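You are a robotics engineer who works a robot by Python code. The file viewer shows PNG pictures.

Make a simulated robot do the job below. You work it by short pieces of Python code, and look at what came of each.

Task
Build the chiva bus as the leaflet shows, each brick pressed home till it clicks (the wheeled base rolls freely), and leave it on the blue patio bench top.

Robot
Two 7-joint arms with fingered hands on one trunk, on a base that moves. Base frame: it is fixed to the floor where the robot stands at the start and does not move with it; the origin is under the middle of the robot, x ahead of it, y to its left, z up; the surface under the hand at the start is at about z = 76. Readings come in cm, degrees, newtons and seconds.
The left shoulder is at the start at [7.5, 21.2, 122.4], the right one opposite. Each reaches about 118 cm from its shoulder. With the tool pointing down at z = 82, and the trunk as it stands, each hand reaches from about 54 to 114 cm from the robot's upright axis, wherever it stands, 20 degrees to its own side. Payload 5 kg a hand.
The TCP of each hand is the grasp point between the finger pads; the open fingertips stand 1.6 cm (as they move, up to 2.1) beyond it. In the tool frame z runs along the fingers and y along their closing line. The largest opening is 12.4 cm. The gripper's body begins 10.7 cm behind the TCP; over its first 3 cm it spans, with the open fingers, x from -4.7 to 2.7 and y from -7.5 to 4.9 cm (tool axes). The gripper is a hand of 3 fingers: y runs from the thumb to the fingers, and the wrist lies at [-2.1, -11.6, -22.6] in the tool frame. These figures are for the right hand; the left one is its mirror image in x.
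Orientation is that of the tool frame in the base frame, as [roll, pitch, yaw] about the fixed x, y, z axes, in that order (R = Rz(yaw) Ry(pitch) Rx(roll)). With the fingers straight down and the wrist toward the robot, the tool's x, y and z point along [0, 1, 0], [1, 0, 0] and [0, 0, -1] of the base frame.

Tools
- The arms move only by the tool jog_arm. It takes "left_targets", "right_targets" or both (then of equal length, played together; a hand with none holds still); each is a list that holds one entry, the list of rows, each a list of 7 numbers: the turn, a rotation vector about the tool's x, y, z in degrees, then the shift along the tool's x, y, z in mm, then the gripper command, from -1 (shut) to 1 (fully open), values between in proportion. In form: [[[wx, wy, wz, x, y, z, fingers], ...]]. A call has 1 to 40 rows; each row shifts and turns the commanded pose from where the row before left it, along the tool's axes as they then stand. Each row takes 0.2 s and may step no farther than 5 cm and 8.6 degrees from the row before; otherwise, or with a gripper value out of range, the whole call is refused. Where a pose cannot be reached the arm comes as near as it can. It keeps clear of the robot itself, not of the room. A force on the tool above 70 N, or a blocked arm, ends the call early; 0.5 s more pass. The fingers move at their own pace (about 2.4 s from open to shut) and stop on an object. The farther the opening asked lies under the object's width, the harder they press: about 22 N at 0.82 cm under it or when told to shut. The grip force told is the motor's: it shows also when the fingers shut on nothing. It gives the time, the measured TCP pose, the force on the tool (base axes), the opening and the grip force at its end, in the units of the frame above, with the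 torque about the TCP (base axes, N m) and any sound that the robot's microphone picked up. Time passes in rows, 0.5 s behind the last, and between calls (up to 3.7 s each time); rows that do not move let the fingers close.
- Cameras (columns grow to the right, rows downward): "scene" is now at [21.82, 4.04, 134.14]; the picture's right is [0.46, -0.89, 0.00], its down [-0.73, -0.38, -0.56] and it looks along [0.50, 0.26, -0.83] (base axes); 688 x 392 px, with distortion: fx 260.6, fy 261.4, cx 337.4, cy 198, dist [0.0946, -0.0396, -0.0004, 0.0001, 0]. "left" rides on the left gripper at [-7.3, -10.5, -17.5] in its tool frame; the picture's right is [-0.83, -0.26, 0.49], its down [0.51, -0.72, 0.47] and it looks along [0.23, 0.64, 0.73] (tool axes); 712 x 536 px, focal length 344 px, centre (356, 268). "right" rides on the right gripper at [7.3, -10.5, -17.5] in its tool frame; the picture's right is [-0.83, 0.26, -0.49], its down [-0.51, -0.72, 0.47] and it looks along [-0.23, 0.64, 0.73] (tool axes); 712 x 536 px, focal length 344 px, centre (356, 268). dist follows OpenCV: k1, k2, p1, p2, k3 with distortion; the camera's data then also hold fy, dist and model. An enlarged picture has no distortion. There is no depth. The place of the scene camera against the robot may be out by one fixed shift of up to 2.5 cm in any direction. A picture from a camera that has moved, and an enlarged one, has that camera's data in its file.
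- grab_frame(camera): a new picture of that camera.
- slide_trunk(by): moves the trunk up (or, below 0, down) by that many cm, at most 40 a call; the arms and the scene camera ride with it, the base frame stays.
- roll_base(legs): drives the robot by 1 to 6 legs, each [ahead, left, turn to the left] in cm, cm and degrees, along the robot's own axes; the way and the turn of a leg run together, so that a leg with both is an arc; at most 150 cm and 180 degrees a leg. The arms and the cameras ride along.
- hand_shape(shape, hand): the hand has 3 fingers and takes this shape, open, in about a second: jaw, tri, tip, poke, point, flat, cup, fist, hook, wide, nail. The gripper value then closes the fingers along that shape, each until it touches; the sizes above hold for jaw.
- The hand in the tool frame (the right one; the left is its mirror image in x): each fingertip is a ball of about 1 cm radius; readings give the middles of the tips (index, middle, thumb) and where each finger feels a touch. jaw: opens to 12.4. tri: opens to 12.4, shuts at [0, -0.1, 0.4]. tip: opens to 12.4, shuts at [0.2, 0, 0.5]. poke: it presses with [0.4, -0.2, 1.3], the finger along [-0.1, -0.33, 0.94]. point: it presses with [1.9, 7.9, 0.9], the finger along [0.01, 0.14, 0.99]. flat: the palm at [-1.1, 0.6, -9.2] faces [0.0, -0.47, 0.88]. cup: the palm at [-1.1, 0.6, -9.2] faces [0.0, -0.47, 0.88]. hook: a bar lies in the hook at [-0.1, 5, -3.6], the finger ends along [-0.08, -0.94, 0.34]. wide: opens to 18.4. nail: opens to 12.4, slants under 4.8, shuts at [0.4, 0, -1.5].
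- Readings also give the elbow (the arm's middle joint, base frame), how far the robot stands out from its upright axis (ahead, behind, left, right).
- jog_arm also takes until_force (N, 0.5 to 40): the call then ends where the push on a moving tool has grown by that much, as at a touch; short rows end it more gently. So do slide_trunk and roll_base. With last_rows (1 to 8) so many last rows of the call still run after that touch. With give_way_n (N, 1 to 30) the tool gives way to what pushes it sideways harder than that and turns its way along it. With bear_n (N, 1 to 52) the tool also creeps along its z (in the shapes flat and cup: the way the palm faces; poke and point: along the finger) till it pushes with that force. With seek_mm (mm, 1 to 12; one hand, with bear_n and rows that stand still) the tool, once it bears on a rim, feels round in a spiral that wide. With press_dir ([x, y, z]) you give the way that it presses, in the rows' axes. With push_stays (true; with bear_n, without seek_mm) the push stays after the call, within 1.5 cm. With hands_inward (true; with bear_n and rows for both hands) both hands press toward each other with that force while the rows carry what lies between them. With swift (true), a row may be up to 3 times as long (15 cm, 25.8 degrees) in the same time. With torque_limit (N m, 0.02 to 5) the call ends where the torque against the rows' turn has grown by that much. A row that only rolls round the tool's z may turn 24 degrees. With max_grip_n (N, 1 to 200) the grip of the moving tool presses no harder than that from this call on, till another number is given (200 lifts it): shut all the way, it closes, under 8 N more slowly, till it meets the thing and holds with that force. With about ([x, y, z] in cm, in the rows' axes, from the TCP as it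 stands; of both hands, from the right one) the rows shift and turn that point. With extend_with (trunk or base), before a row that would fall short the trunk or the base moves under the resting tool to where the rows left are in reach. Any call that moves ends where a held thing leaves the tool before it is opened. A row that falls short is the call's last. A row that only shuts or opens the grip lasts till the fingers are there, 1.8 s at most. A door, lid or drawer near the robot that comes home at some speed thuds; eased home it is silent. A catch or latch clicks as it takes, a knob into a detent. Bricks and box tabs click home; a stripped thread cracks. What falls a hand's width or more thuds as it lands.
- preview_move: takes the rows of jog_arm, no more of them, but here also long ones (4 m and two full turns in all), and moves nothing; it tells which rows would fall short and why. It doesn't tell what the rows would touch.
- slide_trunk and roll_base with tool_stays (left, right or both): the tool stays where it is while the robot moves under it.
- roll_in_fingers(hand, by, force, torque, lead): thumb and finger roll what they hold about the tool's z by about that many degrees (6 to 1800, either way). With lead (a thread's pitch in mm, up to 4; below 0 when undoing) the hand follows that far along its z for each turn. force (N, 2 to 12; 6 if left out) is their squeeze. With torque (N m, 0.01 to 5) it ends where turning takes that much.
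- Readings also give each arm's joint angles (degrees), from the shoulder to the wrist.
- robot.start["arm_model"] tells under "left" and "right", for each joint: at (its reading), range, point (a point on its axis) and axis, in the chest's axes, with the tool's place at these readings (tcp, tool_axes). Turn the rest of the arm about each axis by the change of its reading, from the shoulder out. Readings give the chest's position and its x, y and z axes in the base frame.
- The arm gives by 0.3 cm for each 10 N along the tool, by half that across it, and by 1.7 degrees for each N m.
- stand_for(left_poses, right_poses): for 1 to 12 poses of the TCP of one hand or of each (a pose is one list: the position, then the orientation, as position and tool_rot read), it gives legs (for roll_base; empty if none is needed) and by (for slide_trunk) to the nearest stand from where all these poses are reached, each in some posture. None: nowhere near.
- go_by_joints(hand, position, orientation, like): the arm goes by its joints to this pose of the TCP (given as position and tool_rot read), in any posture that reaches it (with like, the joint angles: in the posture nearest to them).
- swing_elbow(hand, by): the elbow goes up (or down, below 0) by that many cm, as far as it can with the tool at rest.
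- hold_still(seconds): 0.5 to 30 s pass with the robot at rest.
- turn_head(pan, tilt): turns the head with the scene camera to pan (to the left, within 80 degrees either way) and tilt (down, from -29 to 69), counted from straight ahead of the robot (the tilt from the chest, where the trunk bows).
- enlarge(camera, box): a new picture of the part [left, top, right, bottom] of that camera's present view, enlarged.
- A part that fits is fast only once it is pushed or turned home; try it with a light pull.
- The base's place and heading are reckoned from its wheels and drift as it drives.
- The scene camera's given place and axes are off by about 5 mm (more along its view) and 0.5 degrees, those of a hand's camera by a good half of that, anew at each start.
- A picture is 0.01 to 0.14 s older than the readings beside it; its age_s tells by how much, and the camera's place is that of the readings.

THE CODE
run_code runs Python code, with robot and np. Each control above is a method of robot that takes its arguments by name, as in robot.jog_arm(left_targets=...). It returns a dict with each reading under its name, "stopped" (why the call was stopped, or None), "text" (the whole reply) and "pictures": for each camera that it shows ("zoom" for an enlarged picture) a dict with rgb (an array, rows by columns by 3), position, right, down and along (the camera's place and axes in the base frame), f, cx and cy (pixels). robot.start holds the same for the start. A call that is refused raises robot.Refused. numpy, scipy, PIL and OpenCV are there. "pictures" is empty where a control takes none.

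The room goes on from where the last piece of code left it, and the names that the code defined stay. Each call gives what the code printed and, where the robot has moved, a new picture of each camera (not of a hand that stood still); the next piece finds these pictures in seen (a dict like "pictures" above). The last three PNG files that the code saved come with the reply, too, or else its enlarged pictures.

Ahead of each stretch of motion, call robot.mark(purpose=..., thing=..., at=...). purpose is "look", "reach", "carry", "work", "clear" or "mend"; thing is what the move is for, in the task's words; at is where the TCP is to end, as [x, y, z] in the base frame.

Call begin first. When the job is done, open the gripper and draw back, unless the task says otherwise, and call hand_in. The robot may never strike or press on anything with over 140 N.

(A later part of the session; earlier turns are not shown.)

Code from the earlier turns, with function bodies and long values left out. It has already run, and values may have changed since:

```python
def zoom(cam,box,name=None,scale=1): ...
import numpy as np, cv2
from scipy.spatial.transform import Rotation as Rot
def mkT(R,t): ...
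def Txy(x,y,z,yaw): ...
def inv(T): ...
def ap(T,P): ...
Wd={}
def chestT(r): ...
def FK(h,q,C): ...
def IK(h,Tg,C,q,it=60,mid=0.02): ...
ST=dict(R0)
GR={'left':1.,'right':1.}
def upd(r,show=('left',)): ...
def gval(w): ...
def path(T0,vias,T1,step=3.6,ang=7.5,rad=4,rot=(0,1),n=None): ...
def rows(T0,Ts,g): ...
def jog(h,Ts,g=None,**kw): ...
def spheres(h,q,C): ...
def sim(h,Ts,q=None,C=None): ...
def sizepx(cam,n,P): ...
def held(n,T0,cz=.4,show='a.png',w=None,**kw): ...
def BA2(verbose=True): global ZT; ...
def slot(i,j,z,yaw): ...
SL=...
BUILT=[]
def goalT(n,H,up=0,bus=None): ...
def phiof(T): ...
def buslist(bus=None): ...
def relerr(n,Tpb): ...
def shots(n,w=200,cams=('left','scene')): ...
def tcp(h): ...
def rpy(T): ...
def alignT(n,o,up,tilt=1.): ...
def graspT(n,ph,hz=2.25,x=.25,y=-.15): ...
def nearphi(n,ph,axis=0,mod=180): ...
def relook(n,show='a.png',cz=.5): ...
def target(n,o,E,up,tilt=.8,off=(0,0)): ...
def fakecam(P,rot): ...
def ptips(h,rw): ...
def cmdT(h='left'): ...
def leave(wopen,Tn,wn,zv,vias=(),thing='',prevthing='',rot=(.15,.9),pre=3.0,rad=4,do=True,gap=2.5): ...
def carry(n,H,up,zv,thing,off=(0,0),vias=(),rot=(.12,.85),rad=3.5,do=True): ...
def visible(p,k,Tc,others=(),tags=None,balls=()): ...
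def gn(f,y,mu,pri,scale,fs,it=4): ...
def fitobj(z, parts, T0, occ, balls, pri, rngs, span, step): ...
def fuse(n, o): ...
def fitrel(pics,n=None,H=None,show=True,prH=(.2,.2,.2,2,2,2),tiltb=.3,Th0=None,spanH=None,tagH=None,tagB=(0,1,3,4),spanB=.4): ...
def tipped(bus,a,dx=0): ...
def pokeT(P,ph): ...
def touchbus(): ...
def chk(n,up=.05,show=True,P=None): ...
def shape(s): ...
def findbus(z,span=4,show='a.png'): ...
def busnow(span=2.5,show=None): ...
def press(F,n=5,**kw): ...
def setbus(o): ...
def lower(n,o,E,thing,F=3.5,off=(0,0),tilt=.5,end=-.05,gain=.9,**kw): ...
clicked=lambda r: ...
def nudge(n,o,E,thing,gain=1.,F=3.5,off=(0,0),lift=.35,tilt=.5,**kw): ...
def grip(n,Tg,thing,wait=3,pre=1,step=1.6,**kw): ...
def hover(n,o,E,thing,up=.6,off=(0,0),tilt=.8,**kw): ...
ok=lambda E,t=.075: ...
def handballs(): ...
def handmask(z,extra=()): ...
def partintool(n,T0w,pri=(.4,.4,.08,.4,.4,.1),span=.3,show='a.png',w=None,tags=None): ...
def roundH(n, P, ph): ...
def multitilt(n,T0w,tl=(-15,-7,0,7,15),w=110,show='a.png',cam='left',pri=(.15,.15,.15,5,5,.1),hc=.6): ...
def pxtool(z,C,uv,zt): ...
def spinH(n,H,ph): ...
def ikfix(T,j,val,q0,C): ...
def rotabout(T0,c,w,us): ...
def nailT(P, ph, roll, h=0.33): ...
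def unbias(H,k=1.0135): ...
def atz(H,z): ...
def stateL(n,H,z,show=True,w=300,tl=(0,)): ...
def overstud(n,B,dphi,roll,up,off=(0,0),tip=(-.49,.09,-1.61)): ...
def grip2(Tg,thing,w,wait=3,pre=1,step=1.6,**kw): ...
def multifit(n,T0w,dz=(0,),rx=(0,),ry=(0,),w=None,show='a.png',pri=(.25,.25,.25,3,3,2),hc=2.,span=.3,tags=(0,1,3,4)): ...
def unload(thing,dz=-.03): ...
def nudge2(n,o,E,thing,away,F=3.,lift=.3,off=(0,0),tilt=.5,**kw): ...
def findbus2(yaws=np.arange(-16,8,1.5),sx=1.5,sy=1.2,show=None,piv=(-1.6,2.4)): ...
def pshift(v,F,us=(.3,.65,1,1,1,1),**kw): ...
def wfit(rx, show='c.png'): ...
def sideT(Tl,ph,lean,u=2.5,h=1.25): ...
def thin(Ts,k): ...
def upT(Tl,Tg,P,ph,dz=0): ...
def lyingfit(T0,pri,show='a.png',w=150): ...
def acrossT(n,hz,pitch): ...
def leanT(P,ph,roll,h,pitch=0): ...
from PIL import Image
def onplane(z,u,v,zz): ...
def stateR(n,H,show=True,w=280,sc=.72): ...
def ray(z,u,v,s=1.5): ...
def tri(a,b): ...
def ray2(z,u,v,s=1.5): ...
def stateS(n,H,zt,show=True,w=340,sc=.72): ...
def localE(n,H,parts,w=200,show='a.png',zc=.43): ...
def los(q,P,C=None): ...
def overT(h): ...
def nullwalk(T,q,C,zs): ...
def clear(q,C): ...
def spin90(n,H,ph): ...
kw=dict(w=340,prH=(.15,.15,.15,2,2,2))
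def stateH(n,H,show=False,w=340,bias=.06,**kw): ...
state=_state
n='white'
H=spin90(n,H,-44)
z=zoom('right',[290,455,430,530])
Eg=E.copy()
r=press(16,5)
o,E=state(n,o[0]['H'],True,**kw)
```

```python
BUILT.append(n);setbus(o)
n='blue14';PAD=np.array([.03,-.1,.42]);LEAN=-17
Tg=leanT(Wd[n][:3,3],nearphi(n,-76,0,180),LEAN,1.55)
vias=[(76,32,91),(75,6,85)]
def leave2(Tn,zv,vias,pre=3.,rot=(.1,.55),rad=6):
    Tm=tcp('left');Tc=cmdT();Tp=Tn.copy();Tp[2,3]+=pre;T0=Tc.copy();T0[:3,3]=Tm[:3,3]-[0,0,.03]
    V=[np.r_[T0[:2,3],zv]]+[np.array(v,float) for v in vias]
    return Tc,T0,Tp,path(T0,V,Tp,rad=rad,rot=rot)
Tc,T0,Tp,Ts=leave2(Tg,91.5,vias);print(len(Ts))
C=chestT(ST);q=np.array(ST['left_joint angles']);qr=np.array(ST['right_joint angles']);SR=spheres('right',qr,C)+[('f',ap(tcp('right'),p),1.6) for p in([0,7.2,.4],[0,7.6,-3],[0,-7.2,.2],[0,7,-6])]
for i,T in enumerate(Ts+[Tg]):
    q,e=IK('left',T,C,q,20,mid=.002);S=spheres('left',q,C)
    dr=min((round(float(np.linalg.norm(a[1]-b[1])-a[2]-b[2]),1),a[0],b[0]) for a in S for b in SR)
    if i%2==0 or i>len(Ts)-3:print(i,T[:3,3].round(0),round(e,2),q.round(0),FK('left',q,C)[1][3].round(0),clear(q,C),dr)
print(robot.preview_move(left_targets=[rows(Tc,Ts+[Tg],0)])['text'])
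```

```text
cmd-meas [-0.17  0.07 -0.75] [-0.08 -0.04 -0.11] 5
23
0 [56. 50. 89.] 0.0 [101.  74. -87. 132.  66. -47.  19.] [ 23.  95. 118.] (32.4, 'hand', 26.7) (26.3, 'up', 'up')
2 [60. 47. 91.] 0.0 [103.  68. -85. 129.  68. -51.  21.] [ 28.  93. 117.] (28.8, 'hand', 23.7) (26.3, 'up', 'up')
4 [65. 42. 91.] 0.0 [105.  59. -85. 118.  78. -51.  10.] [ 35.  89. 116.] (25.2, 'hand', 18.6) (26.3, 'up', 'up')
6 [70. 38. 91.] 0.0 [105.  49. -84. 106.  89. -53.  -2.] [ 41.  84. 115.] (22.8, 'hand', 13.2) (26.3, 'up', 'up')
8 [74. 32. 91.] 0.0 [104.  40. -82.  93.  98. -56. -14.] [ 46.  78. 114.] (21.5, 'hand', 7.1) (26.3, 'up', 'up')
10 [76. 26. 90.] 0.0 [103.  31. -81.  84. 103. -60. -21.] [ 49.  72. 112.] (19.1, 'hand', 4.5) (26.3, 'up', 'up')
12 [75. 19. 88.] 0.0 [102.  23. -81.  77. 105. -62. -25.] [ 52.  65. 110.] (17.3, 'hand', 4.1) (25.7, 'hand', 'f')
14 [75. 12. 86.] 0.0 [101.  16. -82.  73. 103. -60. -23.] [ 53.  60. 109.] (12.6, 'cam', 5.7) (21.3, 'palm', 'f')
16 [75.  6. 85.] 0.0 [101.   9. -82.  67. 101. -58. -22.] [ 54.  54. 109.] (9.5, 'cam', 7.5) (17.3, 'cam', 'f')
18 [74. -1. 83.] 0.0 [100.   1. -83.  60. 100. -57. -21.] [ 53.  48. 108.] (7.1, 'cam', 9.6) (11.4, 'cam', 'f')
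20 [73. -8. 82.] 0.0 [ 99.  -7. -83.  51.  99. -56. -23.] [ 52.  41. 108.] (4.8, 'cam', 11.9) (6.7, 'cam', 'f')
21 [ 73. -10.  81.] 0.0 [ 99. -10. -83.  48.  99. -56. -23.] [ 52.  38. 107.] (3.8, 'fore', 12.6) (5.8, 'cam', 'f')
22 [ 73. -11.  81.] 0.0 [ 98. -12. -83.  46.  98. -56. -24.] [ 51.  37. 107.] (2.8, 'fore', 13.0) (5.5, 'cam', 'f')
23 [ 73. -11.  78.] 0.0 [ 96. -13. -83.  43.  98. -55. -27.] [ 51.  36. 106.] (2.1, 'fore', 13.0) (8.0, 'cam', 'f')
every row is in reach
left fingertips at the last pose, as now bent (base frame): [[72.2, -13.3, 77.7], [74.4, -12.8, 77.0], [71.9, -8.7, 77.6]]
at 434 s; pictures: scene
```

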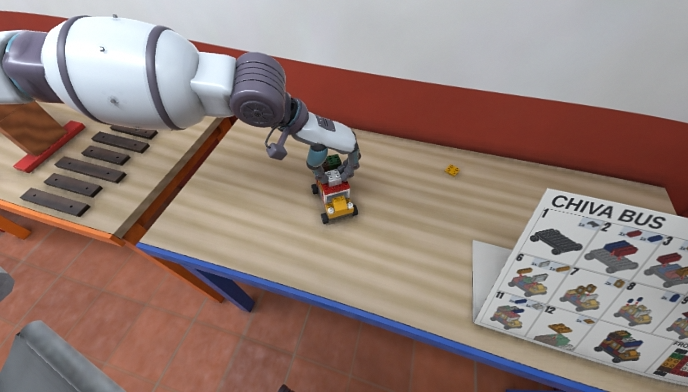

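```python
vias=[(72,30,91),(74.5,6,85)]
Tc,T0,Tp,Ts=leave2(Tg,91.5,vias,pre=3.2,rot=(.14,.62));sim('left',Ts)
robot.mark(purpose='clear',thing='white brick',at=[float(a) for a in np.r_[T0[:2,3],91.5]])
r=upd(robot.jog_arm(left_targets=[rows(Tc,[T0,T0],[-1,gval(4.)])]));GR['left']=gval(4.)
robot.mark(purpose='reach',thing='blue 1x4 brick',at=[float(a) for a in Tg[:3,3]])
rw=rows(T0,Ts+[Tp],np.where(np.arange(len(Ts)+1)>4,gval(9.),GR['left']));GR['left']=gval(9.)
r=upd(robot.jog_arm(left_targets=[rw]));print(r['left_elbow'],tcp('left')[:3,3]-Tp[:3,3])
q=np.array(ST['left_joint angles']);print(clear(q,chestT(ST)));sim('left',[Tg])
for q_,el,e in nullwalk(Tg,q,chestT(ST),(108,112,116)):print('   ',q_.round(0),el,round(e,2),clear(q_,chestT(ST)))
```

```text
cmd-meas [-0.17  0.07 -0.75] [-0.08 -0.04 -0.11] 5
left leaf (2.5, 'fore', 21) wall (7.0, 'fore', 13) err 0.0 q [ 97. -12. -79.  46.  94. -57. -24.] elbow [ 51.06  37.03 106.44]
t 435.6 stopped None ["left joints allow a turn about the tool's z of: [200.0, -130.0]", 'stops so far: 1']
   left [56.31, 50.46, 87.69] [179.9, 0.1, 45.6] F [-0.1, -0.6, 0.0] M [0.01, -0.04, -0.02] w 3.9 g 0.0 [[-0.86, 2.89, 0.5], [1.63, 2.9, 0.45], [0.01, -3.13, 0.33]] [99.9, 74.0, -88.2, 131.5, 64.0, -45.9, 19.5] []
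t 440.4 stopped None ["left joints allow a turn about the tool's z of: [20.0, -50.0]", 'stops so far: 1']
   left [72.73, -11.3, 81.03] [179.9, 17.3, 14.1] F [0.2, -1.0, -0.2] M [0.0, 0.01, -0.03] w 8.99 g 0.0 [[-0.87, 5.42, 0.44], [1.59, 5.41, 0.5], [-0.07, -5.61, 0.44]] [99.0, -11.9, -83.8, 45.1, 100.4, -55.3, -24.6] []
[51.83, 36.74, 107.94] [ 0.36 -0.07  0.01]
(3.0, 'fore', 12.8)
left leaf (2.2, 'fore', 0) wall (13.0, 'fore', 0) err 0.0 q [ 97. -13. -84.  43.  99. -54. -27.] elbow [ 50.81  36.32 106.23]
    [100. -13. -91.  43. 108. -51. -28.] [ 51.48  36.42 107.98] 0.01 (2.6, 'fore', 13.0)
    [ 106.  -14. -106.   43.  127.  -45.  -32.] [ 52.43  35.87 111.91] 0.02 (3.3, 'fore', 13.0)
    [ 112.  -16. -122.   43.  150.  -41.  -40.] [ 52.63  34.14 115.98] 0.01 (4.0, 'fore', 13.0)
at 440 s; pictures: scene, left
```

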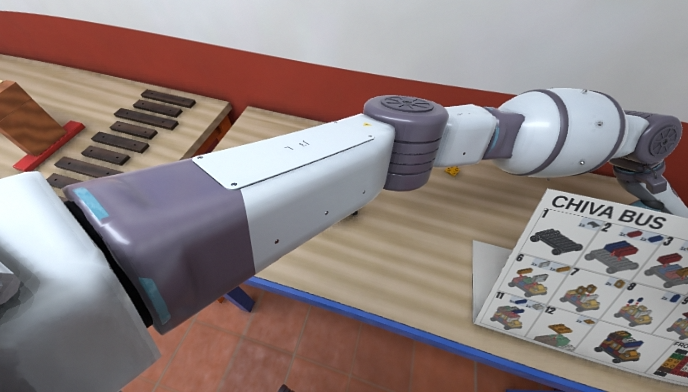

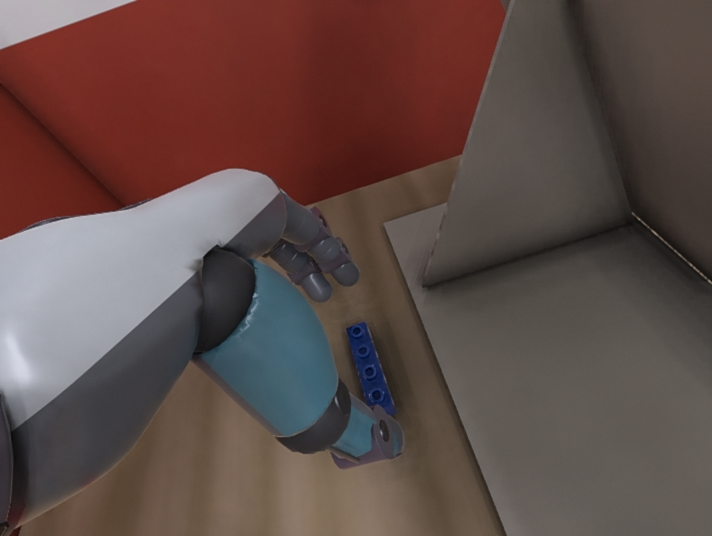

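```python
r=shape('tip')
dz=relook(n);print(dz,rpy(Wd[n]))
Tg=leanT(Wd[n][:3,3],nearphi(n,-76,0,180),LEAN,1.55+dz*.8);sim('left',[Tg]);print((inv(tcp('left'))@Wd[n])[:3,3])
```

```text
t 441.3 stopped None ['stops so far: 1']
   left [72.76, -11.25, 81.04] [179.9, 17.2, 14.1] F [-0.3, -0.2, 0.3] M [-0.01, 0.02, 0.02] w 11.08 g 0.0 [[0.0, 7.01, 0.3], [1.26, -0.43, -5.55], [-0.09, -7.15, 0.11]] [99.0, -11.8, -83.9, 45.4, 100.3, -55.1, -24.4] []
blue14 372 0.23 moved [0.08 0.13 0.23] 0.13
0.22581131719240943 [ 72.54 -10.96  75.89   0.     0.   -75.75]
left leaf (2.3, 'fore', 0) wall (12.9, 'fore', 0) err 0.0 q [ 97. -13. -84.  43.  99. -54. -27.] elbow [ 50.91  36.47 106.31]
[ 1.29 -0.24  5.22]
at 441 s; pictures: scene, left, a.png
```

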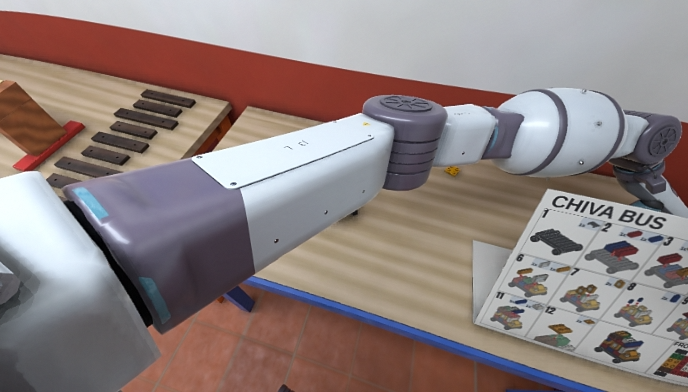

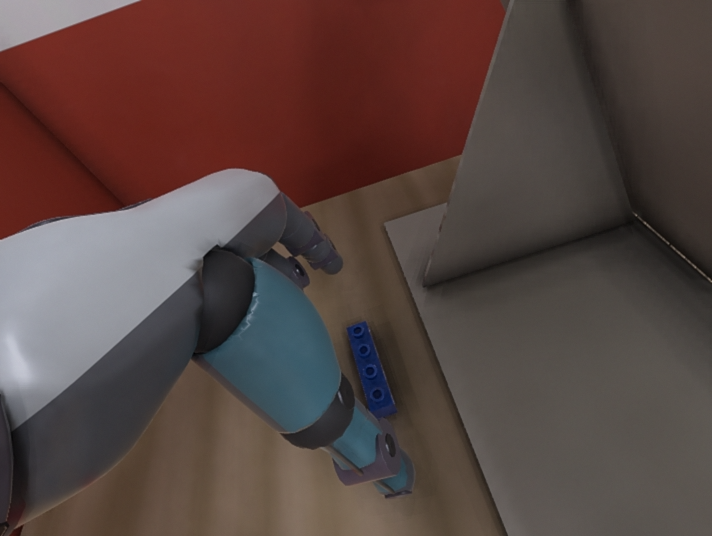

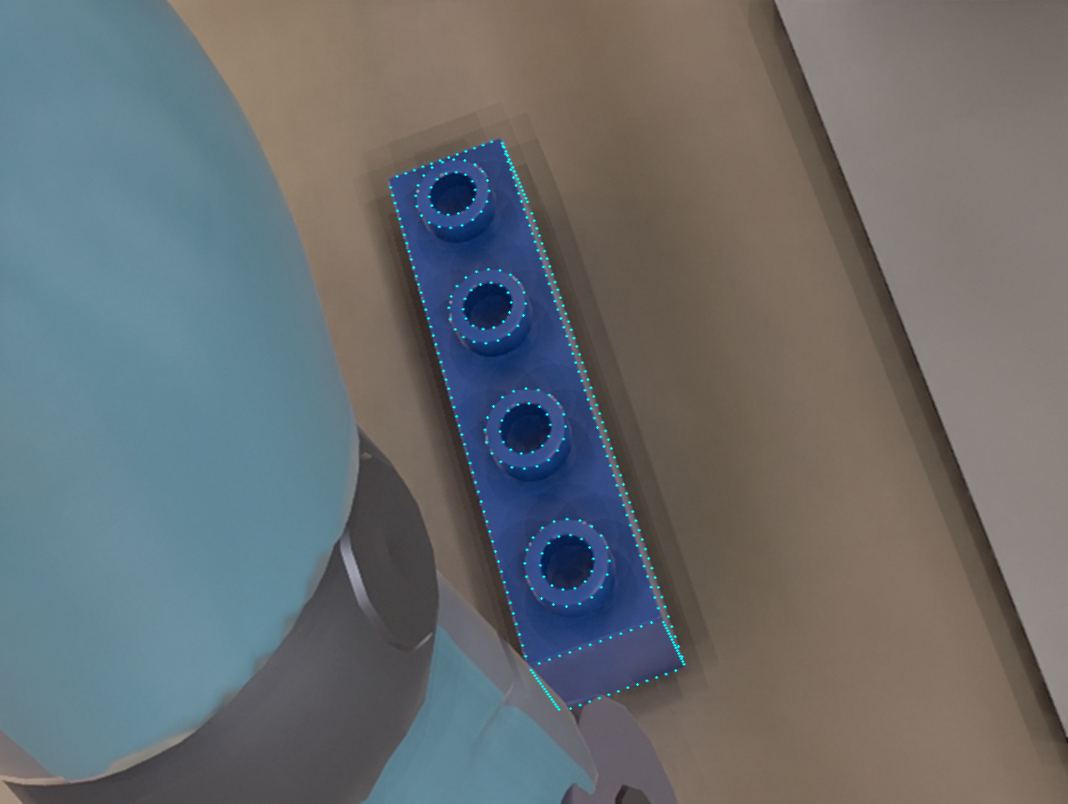

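```python
robot.mark(purpose='reach',thing='blue 1x4 brick',at=[float(a) for a in Tg[:3,3]])
Tm=tcp('left');Ts=path(Tm,[],Tg,n=5)
r=jog('left',Ts+[Tg],gval(7.6));print(tcp('left')[:3,3]-Tg[:3,3],clear(np.array(ST['left_joint angles']),chestT(ST)))
H=multifit(n,Wd[n],dz=(0,.3),hc=1.5);print(H[:3,3],rpy(tcp('left')@H),'pad in brick frame',ap(inv(H),PAD))
```

```text
t 443.2 stopped None ["left joints allow a turn about the tool's z of: [20.0, -70.0]", 'stops so far: 1']
   left [72.42, -11.07, 77.8] [179.9, 17.2, 14.1] F [-0.1, -0.2, -0.3] M [-0.01, 0.02, 0.01] w 7.78 g 0.0 [[-0.03, 4.74, 0.55], [1.34, -0.4, -5.53], [0.07, -4.92, 0.34]] [96.6, -12.4, -83.6, 43.4, 99.4, -54.2, -26.6] []
[-0.16 -0.01 -0.16] (2.3, 'fore', 13.1)
0.39 0.3 0 0 292 0.47 [ 72.43 -10.9   76.07   0.07   0.44 -75.78] [ 0.51 -0.15  1.74]
0.39 0 0 0 292 0.48 [ 72.43 -10.92  76.04   0.07   0.29 -75.79] [ 0.52 -0.13  1.76]
[ 0.51 -0.15  1.74] [ 72.43 -10.9   76.07   0.07   0.44 -75.78] pad in brick frame [ 0.04 -0.07  1.4 ]
at 443 s; pictures: scene, left, a.png
```

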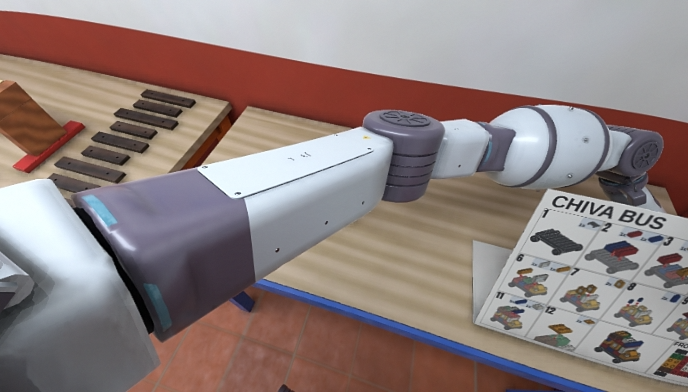

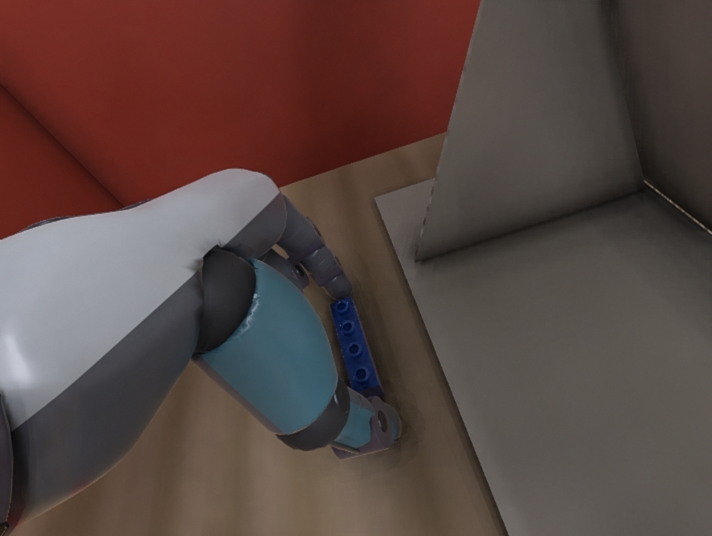

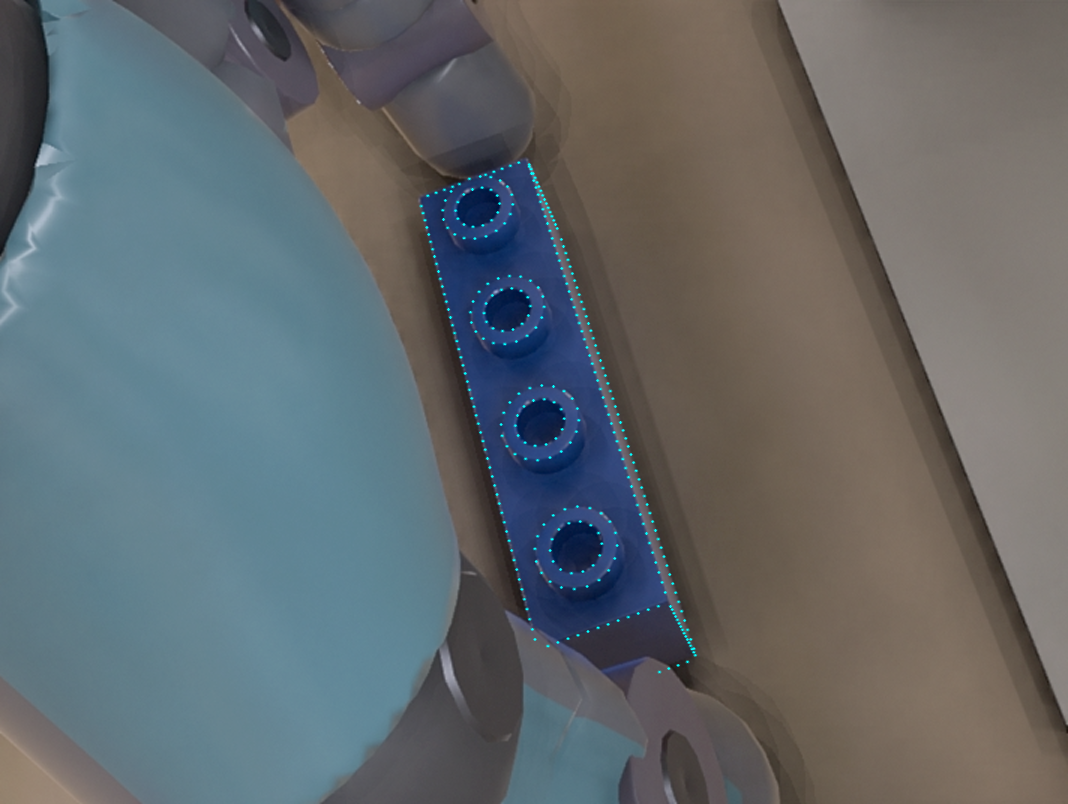

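```python
Tm=tcp('left');T1=Tm.copy();T1[2,3]+=.12
r=jog('left',[T1]*3,-1.)
H=multifit(n,Wd[n],dz=(0,.3),hc=1.5);print(H[:3,3],rpy(tcp('left')@H),'pad in brick frame',ap(inv(H),PAD))
H=min((H@Txy(0,0,0,a) for a in(0,180)),key=lambda h:abs((phiof(goalT(n,h))+44+180)%360-180));print(phiof(goalT(n,H)))
```

```text
t 444.3 stopped None ["left joints allow a turn about the tool's z of: [20.0, -70.0]", 'stops so far: 1']
   left [72.35, -11.0, 77.87] [179.9, 17.2, 14.1] F [-0.3, -0.3, 0.5] M [-0.02, 0.03, 0.02] w 6.11 g 19.8 [[0.01, 3.7, 0.5], [1.34, -0.4, -5.53], [0.01, -4.42, 0.46]] [96.7, -12.4, -83.6, 43.5, 99.3, -54.2, -26.5] [('left_touch', [[0.0, 2.85, 0.51], None, [-0.06, -3.52, 0.36]])]
0.41 0 0 0 255 0.4 [ 72.42 -10.55  76.26   0.26   1.04 -75.88] [ 0.52 -0.53  1.75]
0.41 0.3 0 0 255 0.39 [ 72.42 -10.55  76.27   0.26   1.1  -75.87] [ 0.51 -0.54  1.74]
[ 0.52 -0.53  1.75] [ 72.42 -10.55  76.26   0.26   1.04 -75.88] pad in brick frame [ 0.4  -0.07  1.42]
-44.02208673799754
at 444 s; pictures: scene, left, a.png
```

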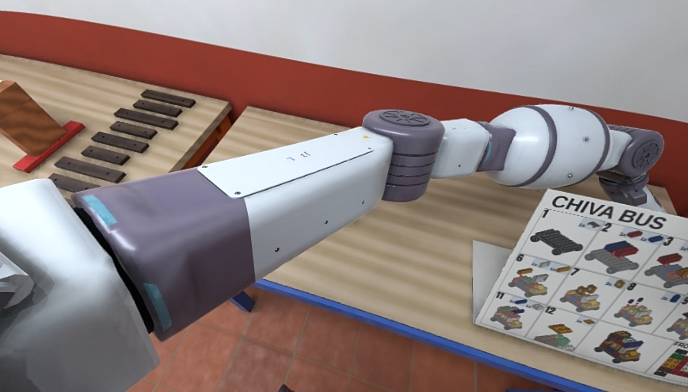

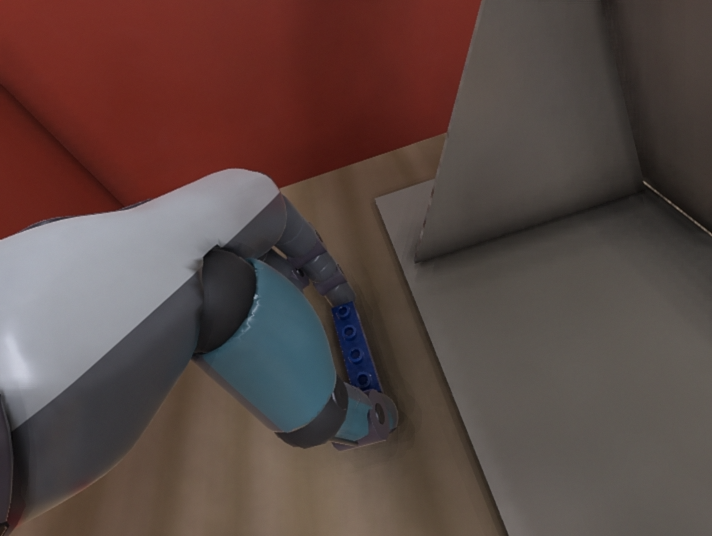

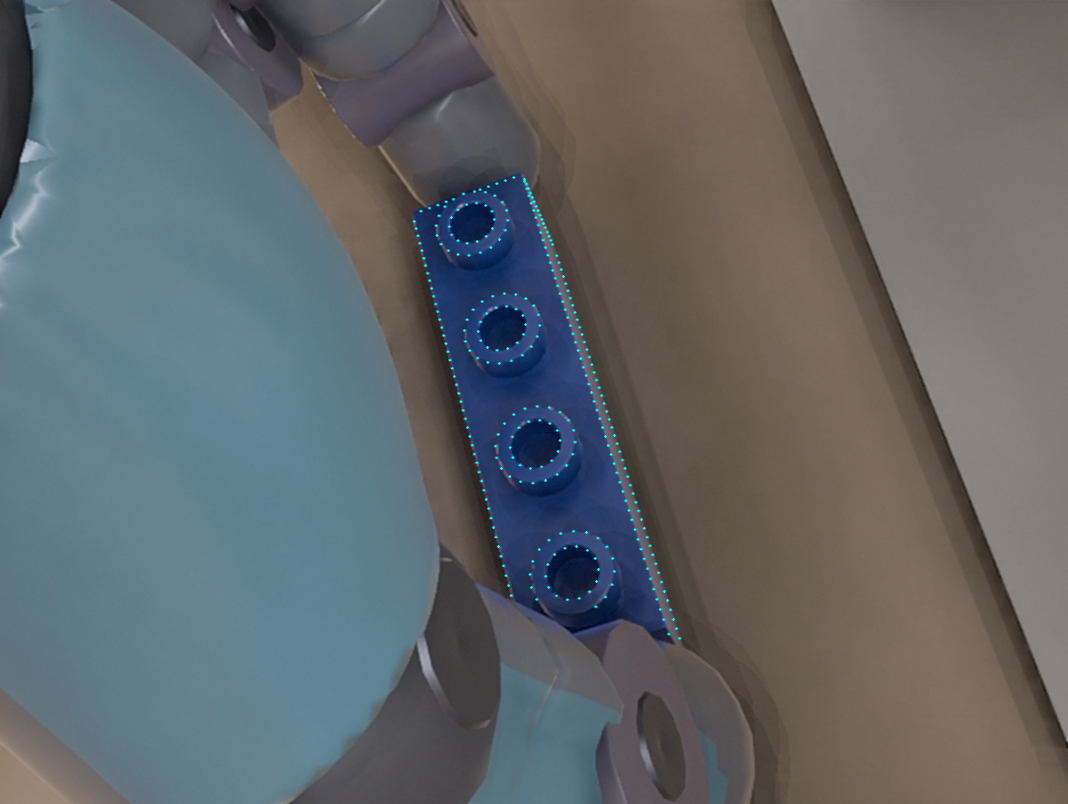

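```python
H[1,3]=-.2
T0=cmdT();T1=Wd['bus']@Txy(.42,0,0,0)@inv(Wd['bus'])@goalT(n,H,1.3)
V=[np.r_[T0[:2,3]+[.2,0],81.2],np.array([74.5,6,85.]),np.array([72,30,90.5]),np.r_[T1[:2,3],90.8]]
Ts=path(T0,V,T1,rad=5,rot=(.38,.88),step=3.6);sim('left',Ts);print(len(Ts))
robot.mark(purpose='carry',thing='blue 1x4 brick',at=[float(a) for a in goalT(n,H)[:3,3]])
r=upd(robot.jog_arm(left_targets=[rows(T0,Ts+[T1],-1)]));print(r['left_elbow'],tcp('left')[:3,3]-T1[:3,3])
busnow(span=1.5)
H=multifit(n,tcp('left')@H,dz=(0,),rx=(-5,0,5),hc=1.5,show=None,span=.4)
o,E=state(n,H,True,**kw)
```

```text
cmd-meas [-0.19  0.04 -0.1 ] [-0.03  0.18  0.03] 4
left leaf (2.6, 'fore', 0) wall (7.2, 'fore', 7) err 0.0 q [ 85.  74. -72. 127.  88. -44.   7.] elbow [ 21.94  95.41 114.66]
22
t 449.4 stopped None ["left joints allow a turn about the tool's z of: [190.0, -140.0]", 'stops so far: 1']
   left [54.34, 48.6, 88.69] [179.1, 17.3, 45.8] F [-0.3, -0.4, -0.7] M [0.01, -0.03, 0.01] w 5.57 g 21.7 [[-0.06, 3.59, 0.59], [1.43, -0.39, -7.06], [0.0, -4.22, 0.24]] [95.4, 74.9, -83.3, 126.8, 88.7, -41.6, 7.8] [('left_touch', [[-0.04, 3.05, 0.48], None, [-0.02, -3.39, 0.4]])]
[22.78, 95.41, 116.65] [-0.02 -0.05  0.2 ]
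[array([261.11,  -0.1 ,   0.  ,  -1.2 ]), array([250.03,  -0.1 ,  -0.1 ,   0.  ])] [array([184.95,   0.5 ,  -0.1 ,   0.  ])]
scene: bus N1650 e0.31 [  56.22   50.76   78.21    0.02   -0.23 -134.69]
bus [  56.23   50.77   78.13    0.      0.   -134.69]
0.44 0 0 0 239 0.27 [ 54.21  48.95  86.99   2.46   0.33 -43.94] [ 0.66 -0.44  1.71]
0.43 0 -5 0 235 0.28 [ 54.13  48.9   87.01   0.1    0.33 -44.09] [ 0.56 -0.46  1.71]
0.34 0 5 0 175 0.19 [ 54.45  48.93  86.98   7.14  -0.1  -44.06] [ 0.81 -0.26  1.68]
left: bus N1001 e0.28 [  56.28   50.86   78.31   -0.03    0.13 -134.66] | part N243 e0.21 off [ 0.36 -0.07  1.25  0.    2.87  0.68] in tool [ 0.71 -0.39  1.77]
scene: bus N1536 e0.32 [  56.25   50.78   78.17    0.02   -0.23 -134.68] | part N253 e0.36 off [ 0.43 -0.02  1.2   0.53  1.05  0.53] in tool [ 0.67 -0.31  1.97]
fused [ 0.41 -0.05  1.24  0.3   2.04  0.73] sd [0.02 0.02 0.03 0.23 0.32 0.17] chi2 20.1
at 449 s; pictures: scene, left, a.png, b.png
```

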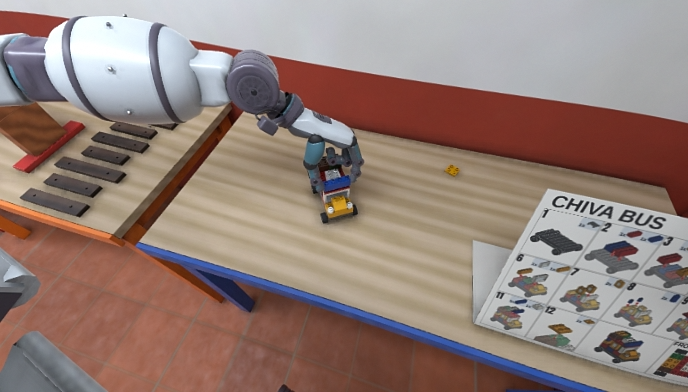

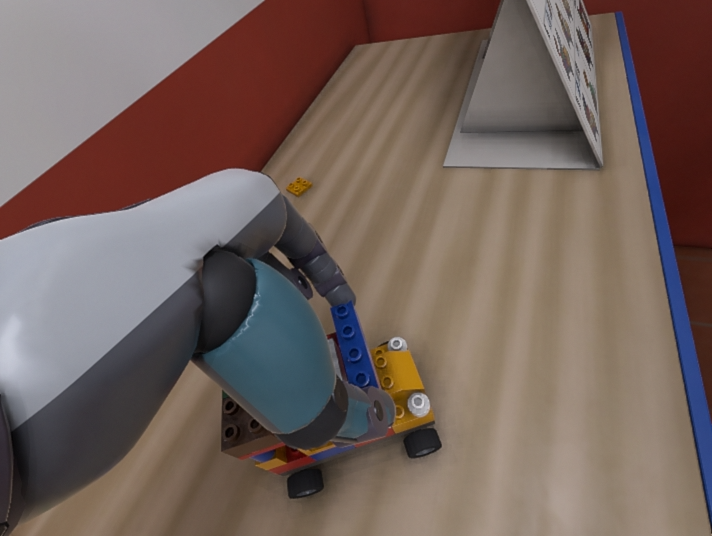

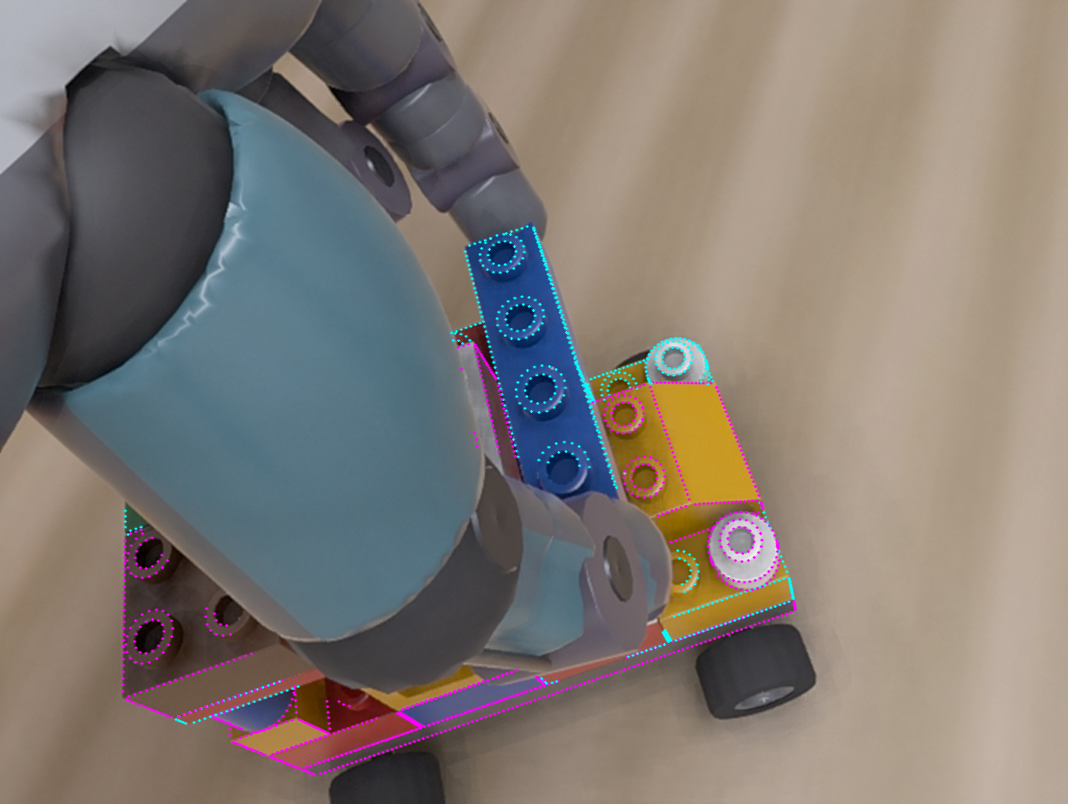

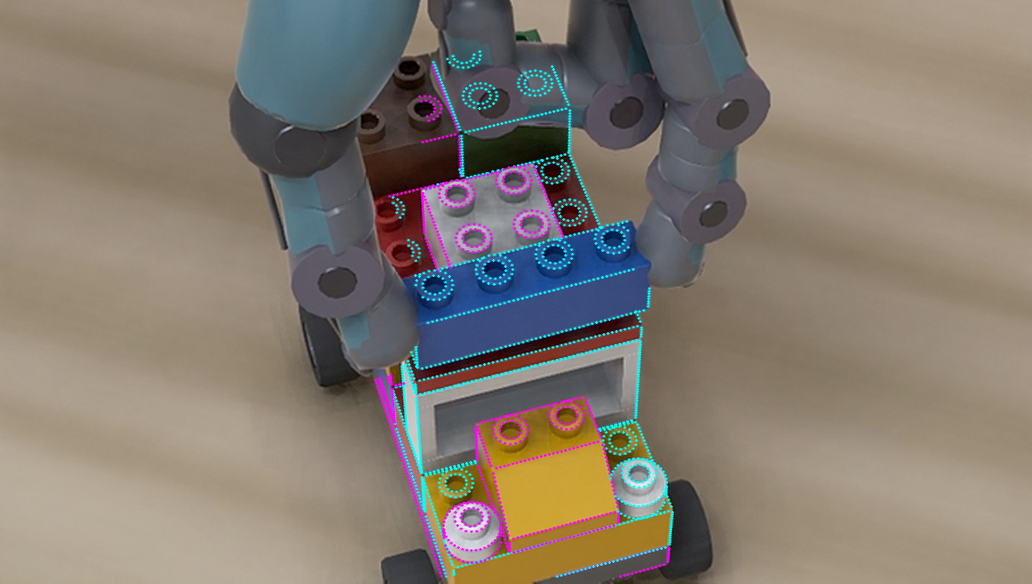

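```python
Eg=E.copy();Eg[4]=1.2
o,E=hover(n,o,Eg,'blue 1x4 brick',up=.68,off=(.12,0),tilt=.7,show=True,**kw)
```

```text
t 450.6 stopped None ["left joints allow a turn about the tool's z of: [190.0, -150.0]", 'stops so far: 1']
   left [54.76, 48.72, 88.01] [179.5, 18.2, 45.1] F [-1.3, 0.2, 0.2] M [-0.01, 0.02, -0.01] w 5.57 g 22.4 [[-0.06, 3.59, 0.59], [1.43, -0.39, -7.06], [0.0, -4.22, 0.24]] [94.9, 74.3, -83.3, 125.3, 90.9, -41.7, 5.0] [('left_touch', [[0.01, 3.0, 0.62], None, [-0.03, -3.38, 0.43]])]
left: bus N1160 e0.34 [  56.39   50.84   78.24    0.      0.06 -134.61] | part N240 e0.26 off [-0.03 -0.02  0.8  -1.01  2.68 -0.17] in tool [ 0.66 -0.52  1.59]
scene: bus N1511 e0.33 [  56.25   50.78   78.17   -0.02   -0.25 -134.67] | part N250 e0.34 off [ 0.07  0.15  0.59  0.2   0.38 -0.14] in tool [ 0.56 -0.41  1.91]
fused [-0.    0.14  0.59  0.02  1.66 -0.07] sd [0.02 0.02 0.03 0.23 0.31 0.17] chi2 30.9
at 451 s; pictures: scene, left, a.png, b.png
```

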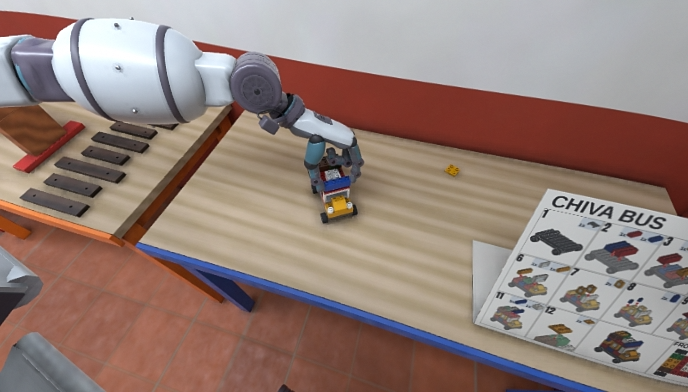

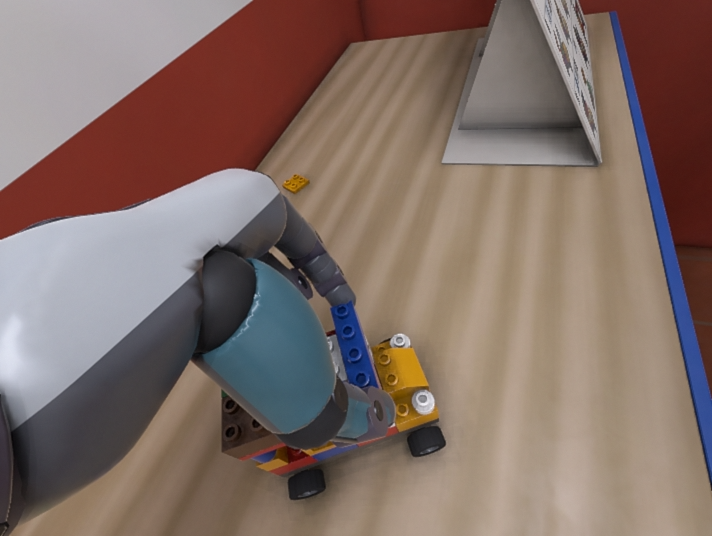

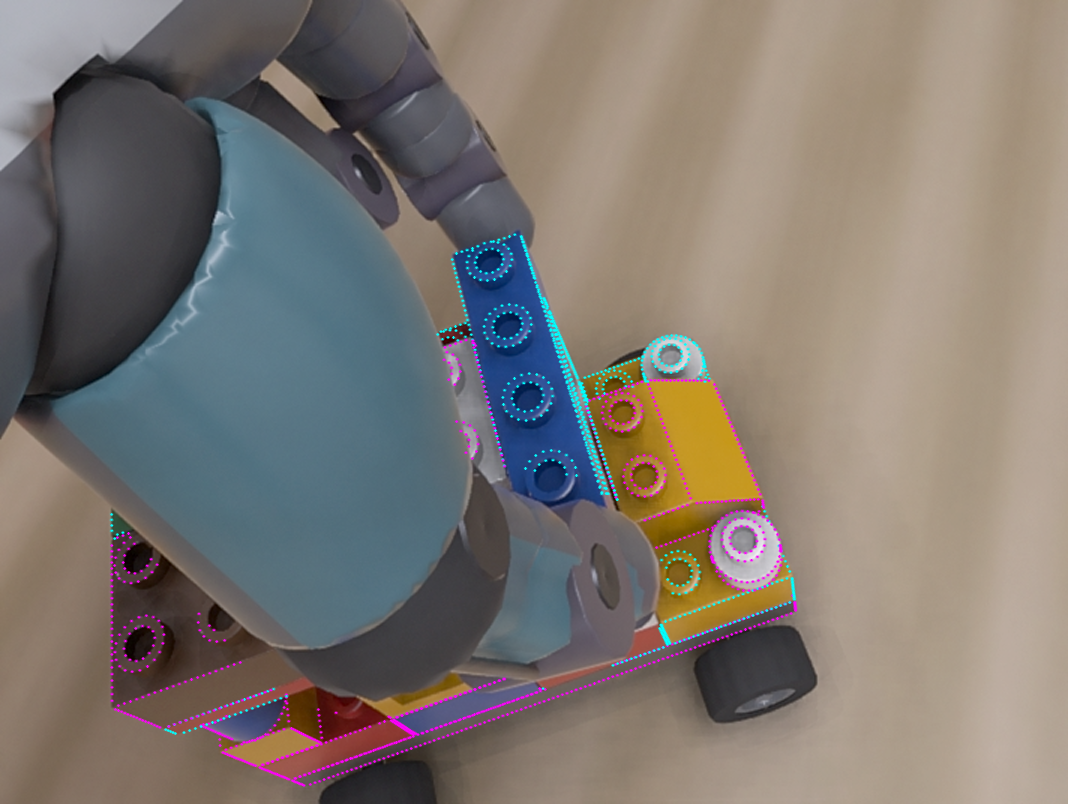

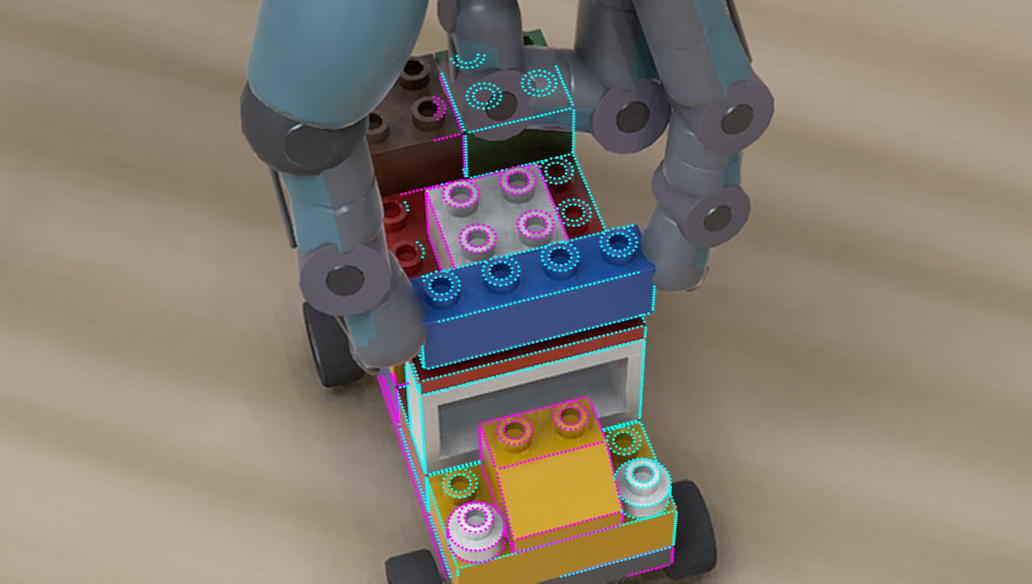

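```python
Hs=inv(tcp('left'))@o[0]['bus']@mkT(Rot.from_rotvec(np.radians([.1,.6,-.1])).as_matrix()@SL[n][:3,:3],SL[n][:3,3]+[.04,.14,.58])
for tg in((1,3,4),(0,1,3,4)):
  for w in(260,340):
    o,E=state(n,Hs,True,w=w,prH=(.15,.15,.15,1,1,1),tagH=tg)
```

```text
left: bus N834 e0.36 [  56.4    50.83   78.23    0.08    0.02 -134.66] | part N137 e0.20 off [-0.03  0.17  0.54  0.16  2.16 -0.15] in tool [ 0.74 -0.33  1.84]
scene: bus N1506 e0.34 [  56.25   50.78   78.16   -0.02   -0.25 -134.67] | part N156 e0.27 off [-0.05  0.19  0.46  0.58  1.07 -0.56] in tool [ 0.7  -0.37  2.  ]
fused [-0.02  0.15  0.58  0.22  2.09 -0.15] sd [0.02 0.02 0.02 0.23 0.27 0.17] chi2 10.2
left: bus N1156 e0.35 [  56.39   50.84   78.24    0.      0.06 -134.61] | part N138 e0.21 off [-0.03  0.17  0.54  0.32  2.01 -0.1 ] in tool [ 0.74 -0.32  1.84]
scene: bus N1509 e0.34 [  56.25   50.78   78.17   -0.02   -0.25 -134.67] | part N155 e0.26 off [-0.04  0.19  0.46  0.55  0.99 -0.54] in tool [ 0.7  -0.37  2.  ]
fused [-0.01  0.14  0.59  0.15  1.93 -0.08] sd [0.02 0.02 0.02 0.24 0.32 0.18] chi2 11.1
left: bus N831 e0.36 [  56.4    50.83   78.23    0.08    0.02 -134.66] | part N240 e0.33 off [-0.02 -0.03  0.81 -1.15  2.44 -0.1 ] in tool [ 0.64 -0.53  1.59]
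scene: bus N1510 e0.34 [  56.25   50.78   78.17   -0.02   -0.24 -134.67] | part N248 e0.37 off [ 0.07  0.13  0.61 -0.01  0.7  -0.  ] in tool [ 0.54 -0.42  1.89]
fused [-0.01  0.14  0.57 -0.15  1.76 -0.06] sd [0.02 0.02 0.02 0.22 0.28 0.17] chi2 27.1
left: bus N1159 e0.34 [  56.39   50.84   78.24    0.      0.06 -134.61] | part N240 e0.26 off [-0.02  0.02  0.75 -0.72  2.31 -0.15] in tool [ 0.67 -0.48  1.64]
scene: bus N1518 e0.34 [  56.25   50.78   78.16   -0.02   -0.25 -134.67] | part N248 e0.34 off [ 0.04  0.15  0.57  0.17  0.75 -0.13] in tool [ 0.59 -0.41  1.92]
fused [-0.    0.14  0.58  0.02  1.58 -0.08] sd [0.02 0.02 0.02 0.23 0.32 0.17] chi2 16.8
at 451 s; pictures: a.png, b.png
```

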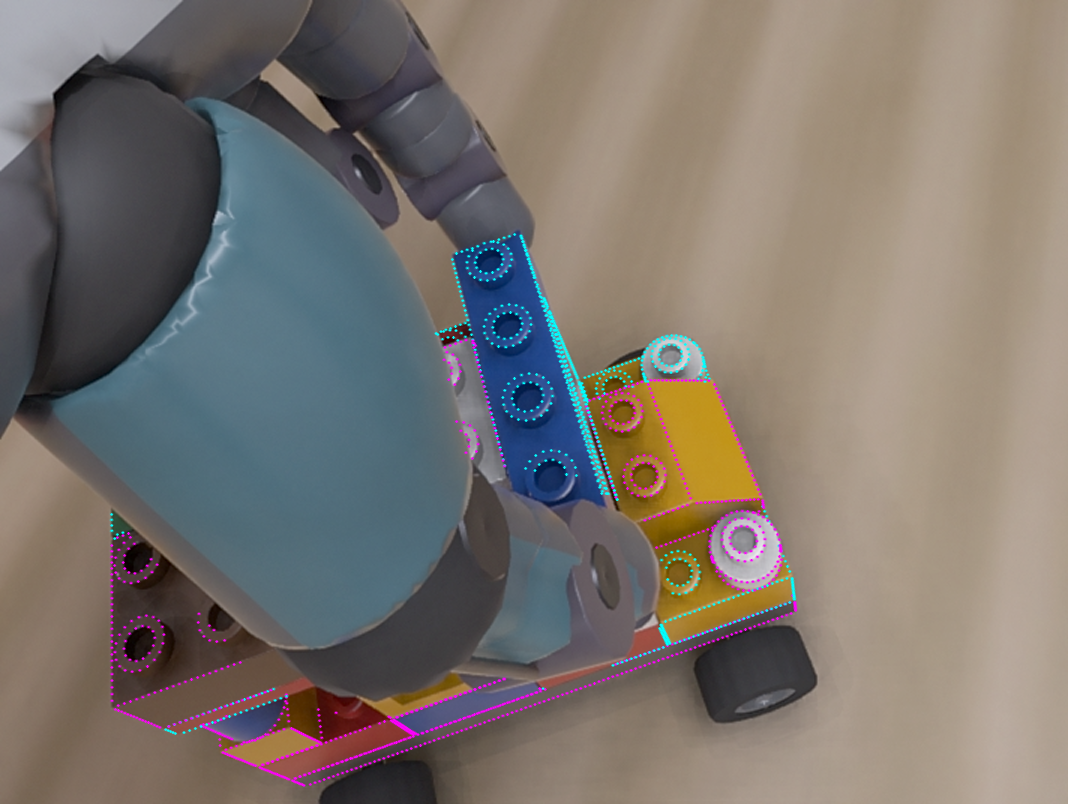

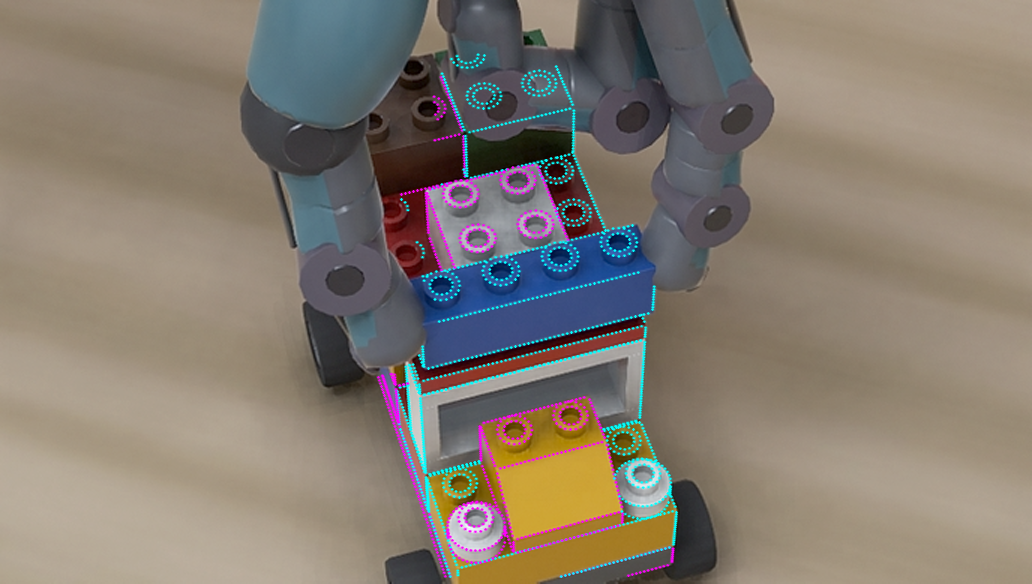

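```python
kw=dict(w=340,prH=(.15,.15,.15,1,1,1),tagH=(1,3,4))
o,E=state(n,Hs,False,**kw)
o,E=lower(n,o,E,'blue 1x4 brick',F=3.,off=(.02,0),tilt=.4,gain=.85,show=True,**kw)
```

```text
left: bus N1162 e0.34 [  56.39   50.84   78.24    0.      0.06 -134.61] | part N138 e0.22 off [-0.03  0.18  0.54  0.32  2.   -0.1 ] in tool [ 0.74 -0.32  1.84]
scene: bus N1513 e0.34 [  56.25   50.78   78.17   -0.02   -0.24 -134.67] | part N155 e0.27 off [-0.04  0.19  0.46  0.55  0.99 -0.54] in tool [ 0.7  -0.37  2.  ]
fused [-0.01  0.14  0.59  0.15  1.92 -0.08] sd [0.02 0.02 0.02 0.24 0.32 0.18] chi2 10.9
t 452.2 stopped stopped in row 6 (left hand): the force on the tool changed by as much as was asked; the commanded pose now lies on the row's line, as far along as the tool got ["left joints allow a turn about the tool's z of: [190.0, -150.0]", 'stops so far: 1', "stopped in row 6 (left hand): the force on the tool changed by as much as was asked; the commanded pose now lies on the row's line, as far along as the tool got"]
   left [54.66, 48.94, 87.78] [179.4, 18.9, 45.1] F [0.0, -0.2, 0.1] M [0.01, -0.01, 0.02] w 5.54 g 21.6 [[-0.06, 3.59, 0.59], [1.43, -0.39, -7.06], [-0.06, -4.19, 0.28]] [94.4, 74.4, -83.1, 124.8, 92.3, -41.5, 3.9] [('left_touch', [[0.02, 2.99, 0.54], None, [-0.04, -3.4, 0.28]])]
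left: bus N1098 e0.34 [  56.16   50.98   78.36   -0.04    0.15 -134.56] | part N136 e0.20 off [-0.12  0.03  0.3   0.11  1.17  0.08] in tool [ 0.73 -0.32  1.85]
scene: bus N1581 e0.35 [  56.21   50.72   78.18   -0.     -0.25 -134.67] | part N161 e0.27 off [-0.11  0.02  0.28  0.29  0.44 -0.26] in tool [ 0.69 -0.12  2.07]
fused [-0.1  -0.02  0.38 -0.07  1.17  0.13] sd [0.02 0.02 0.02 0.23 0.32 0.18] chi2 12.8
at 452 s; pictures: scene, a.png, b.png
```

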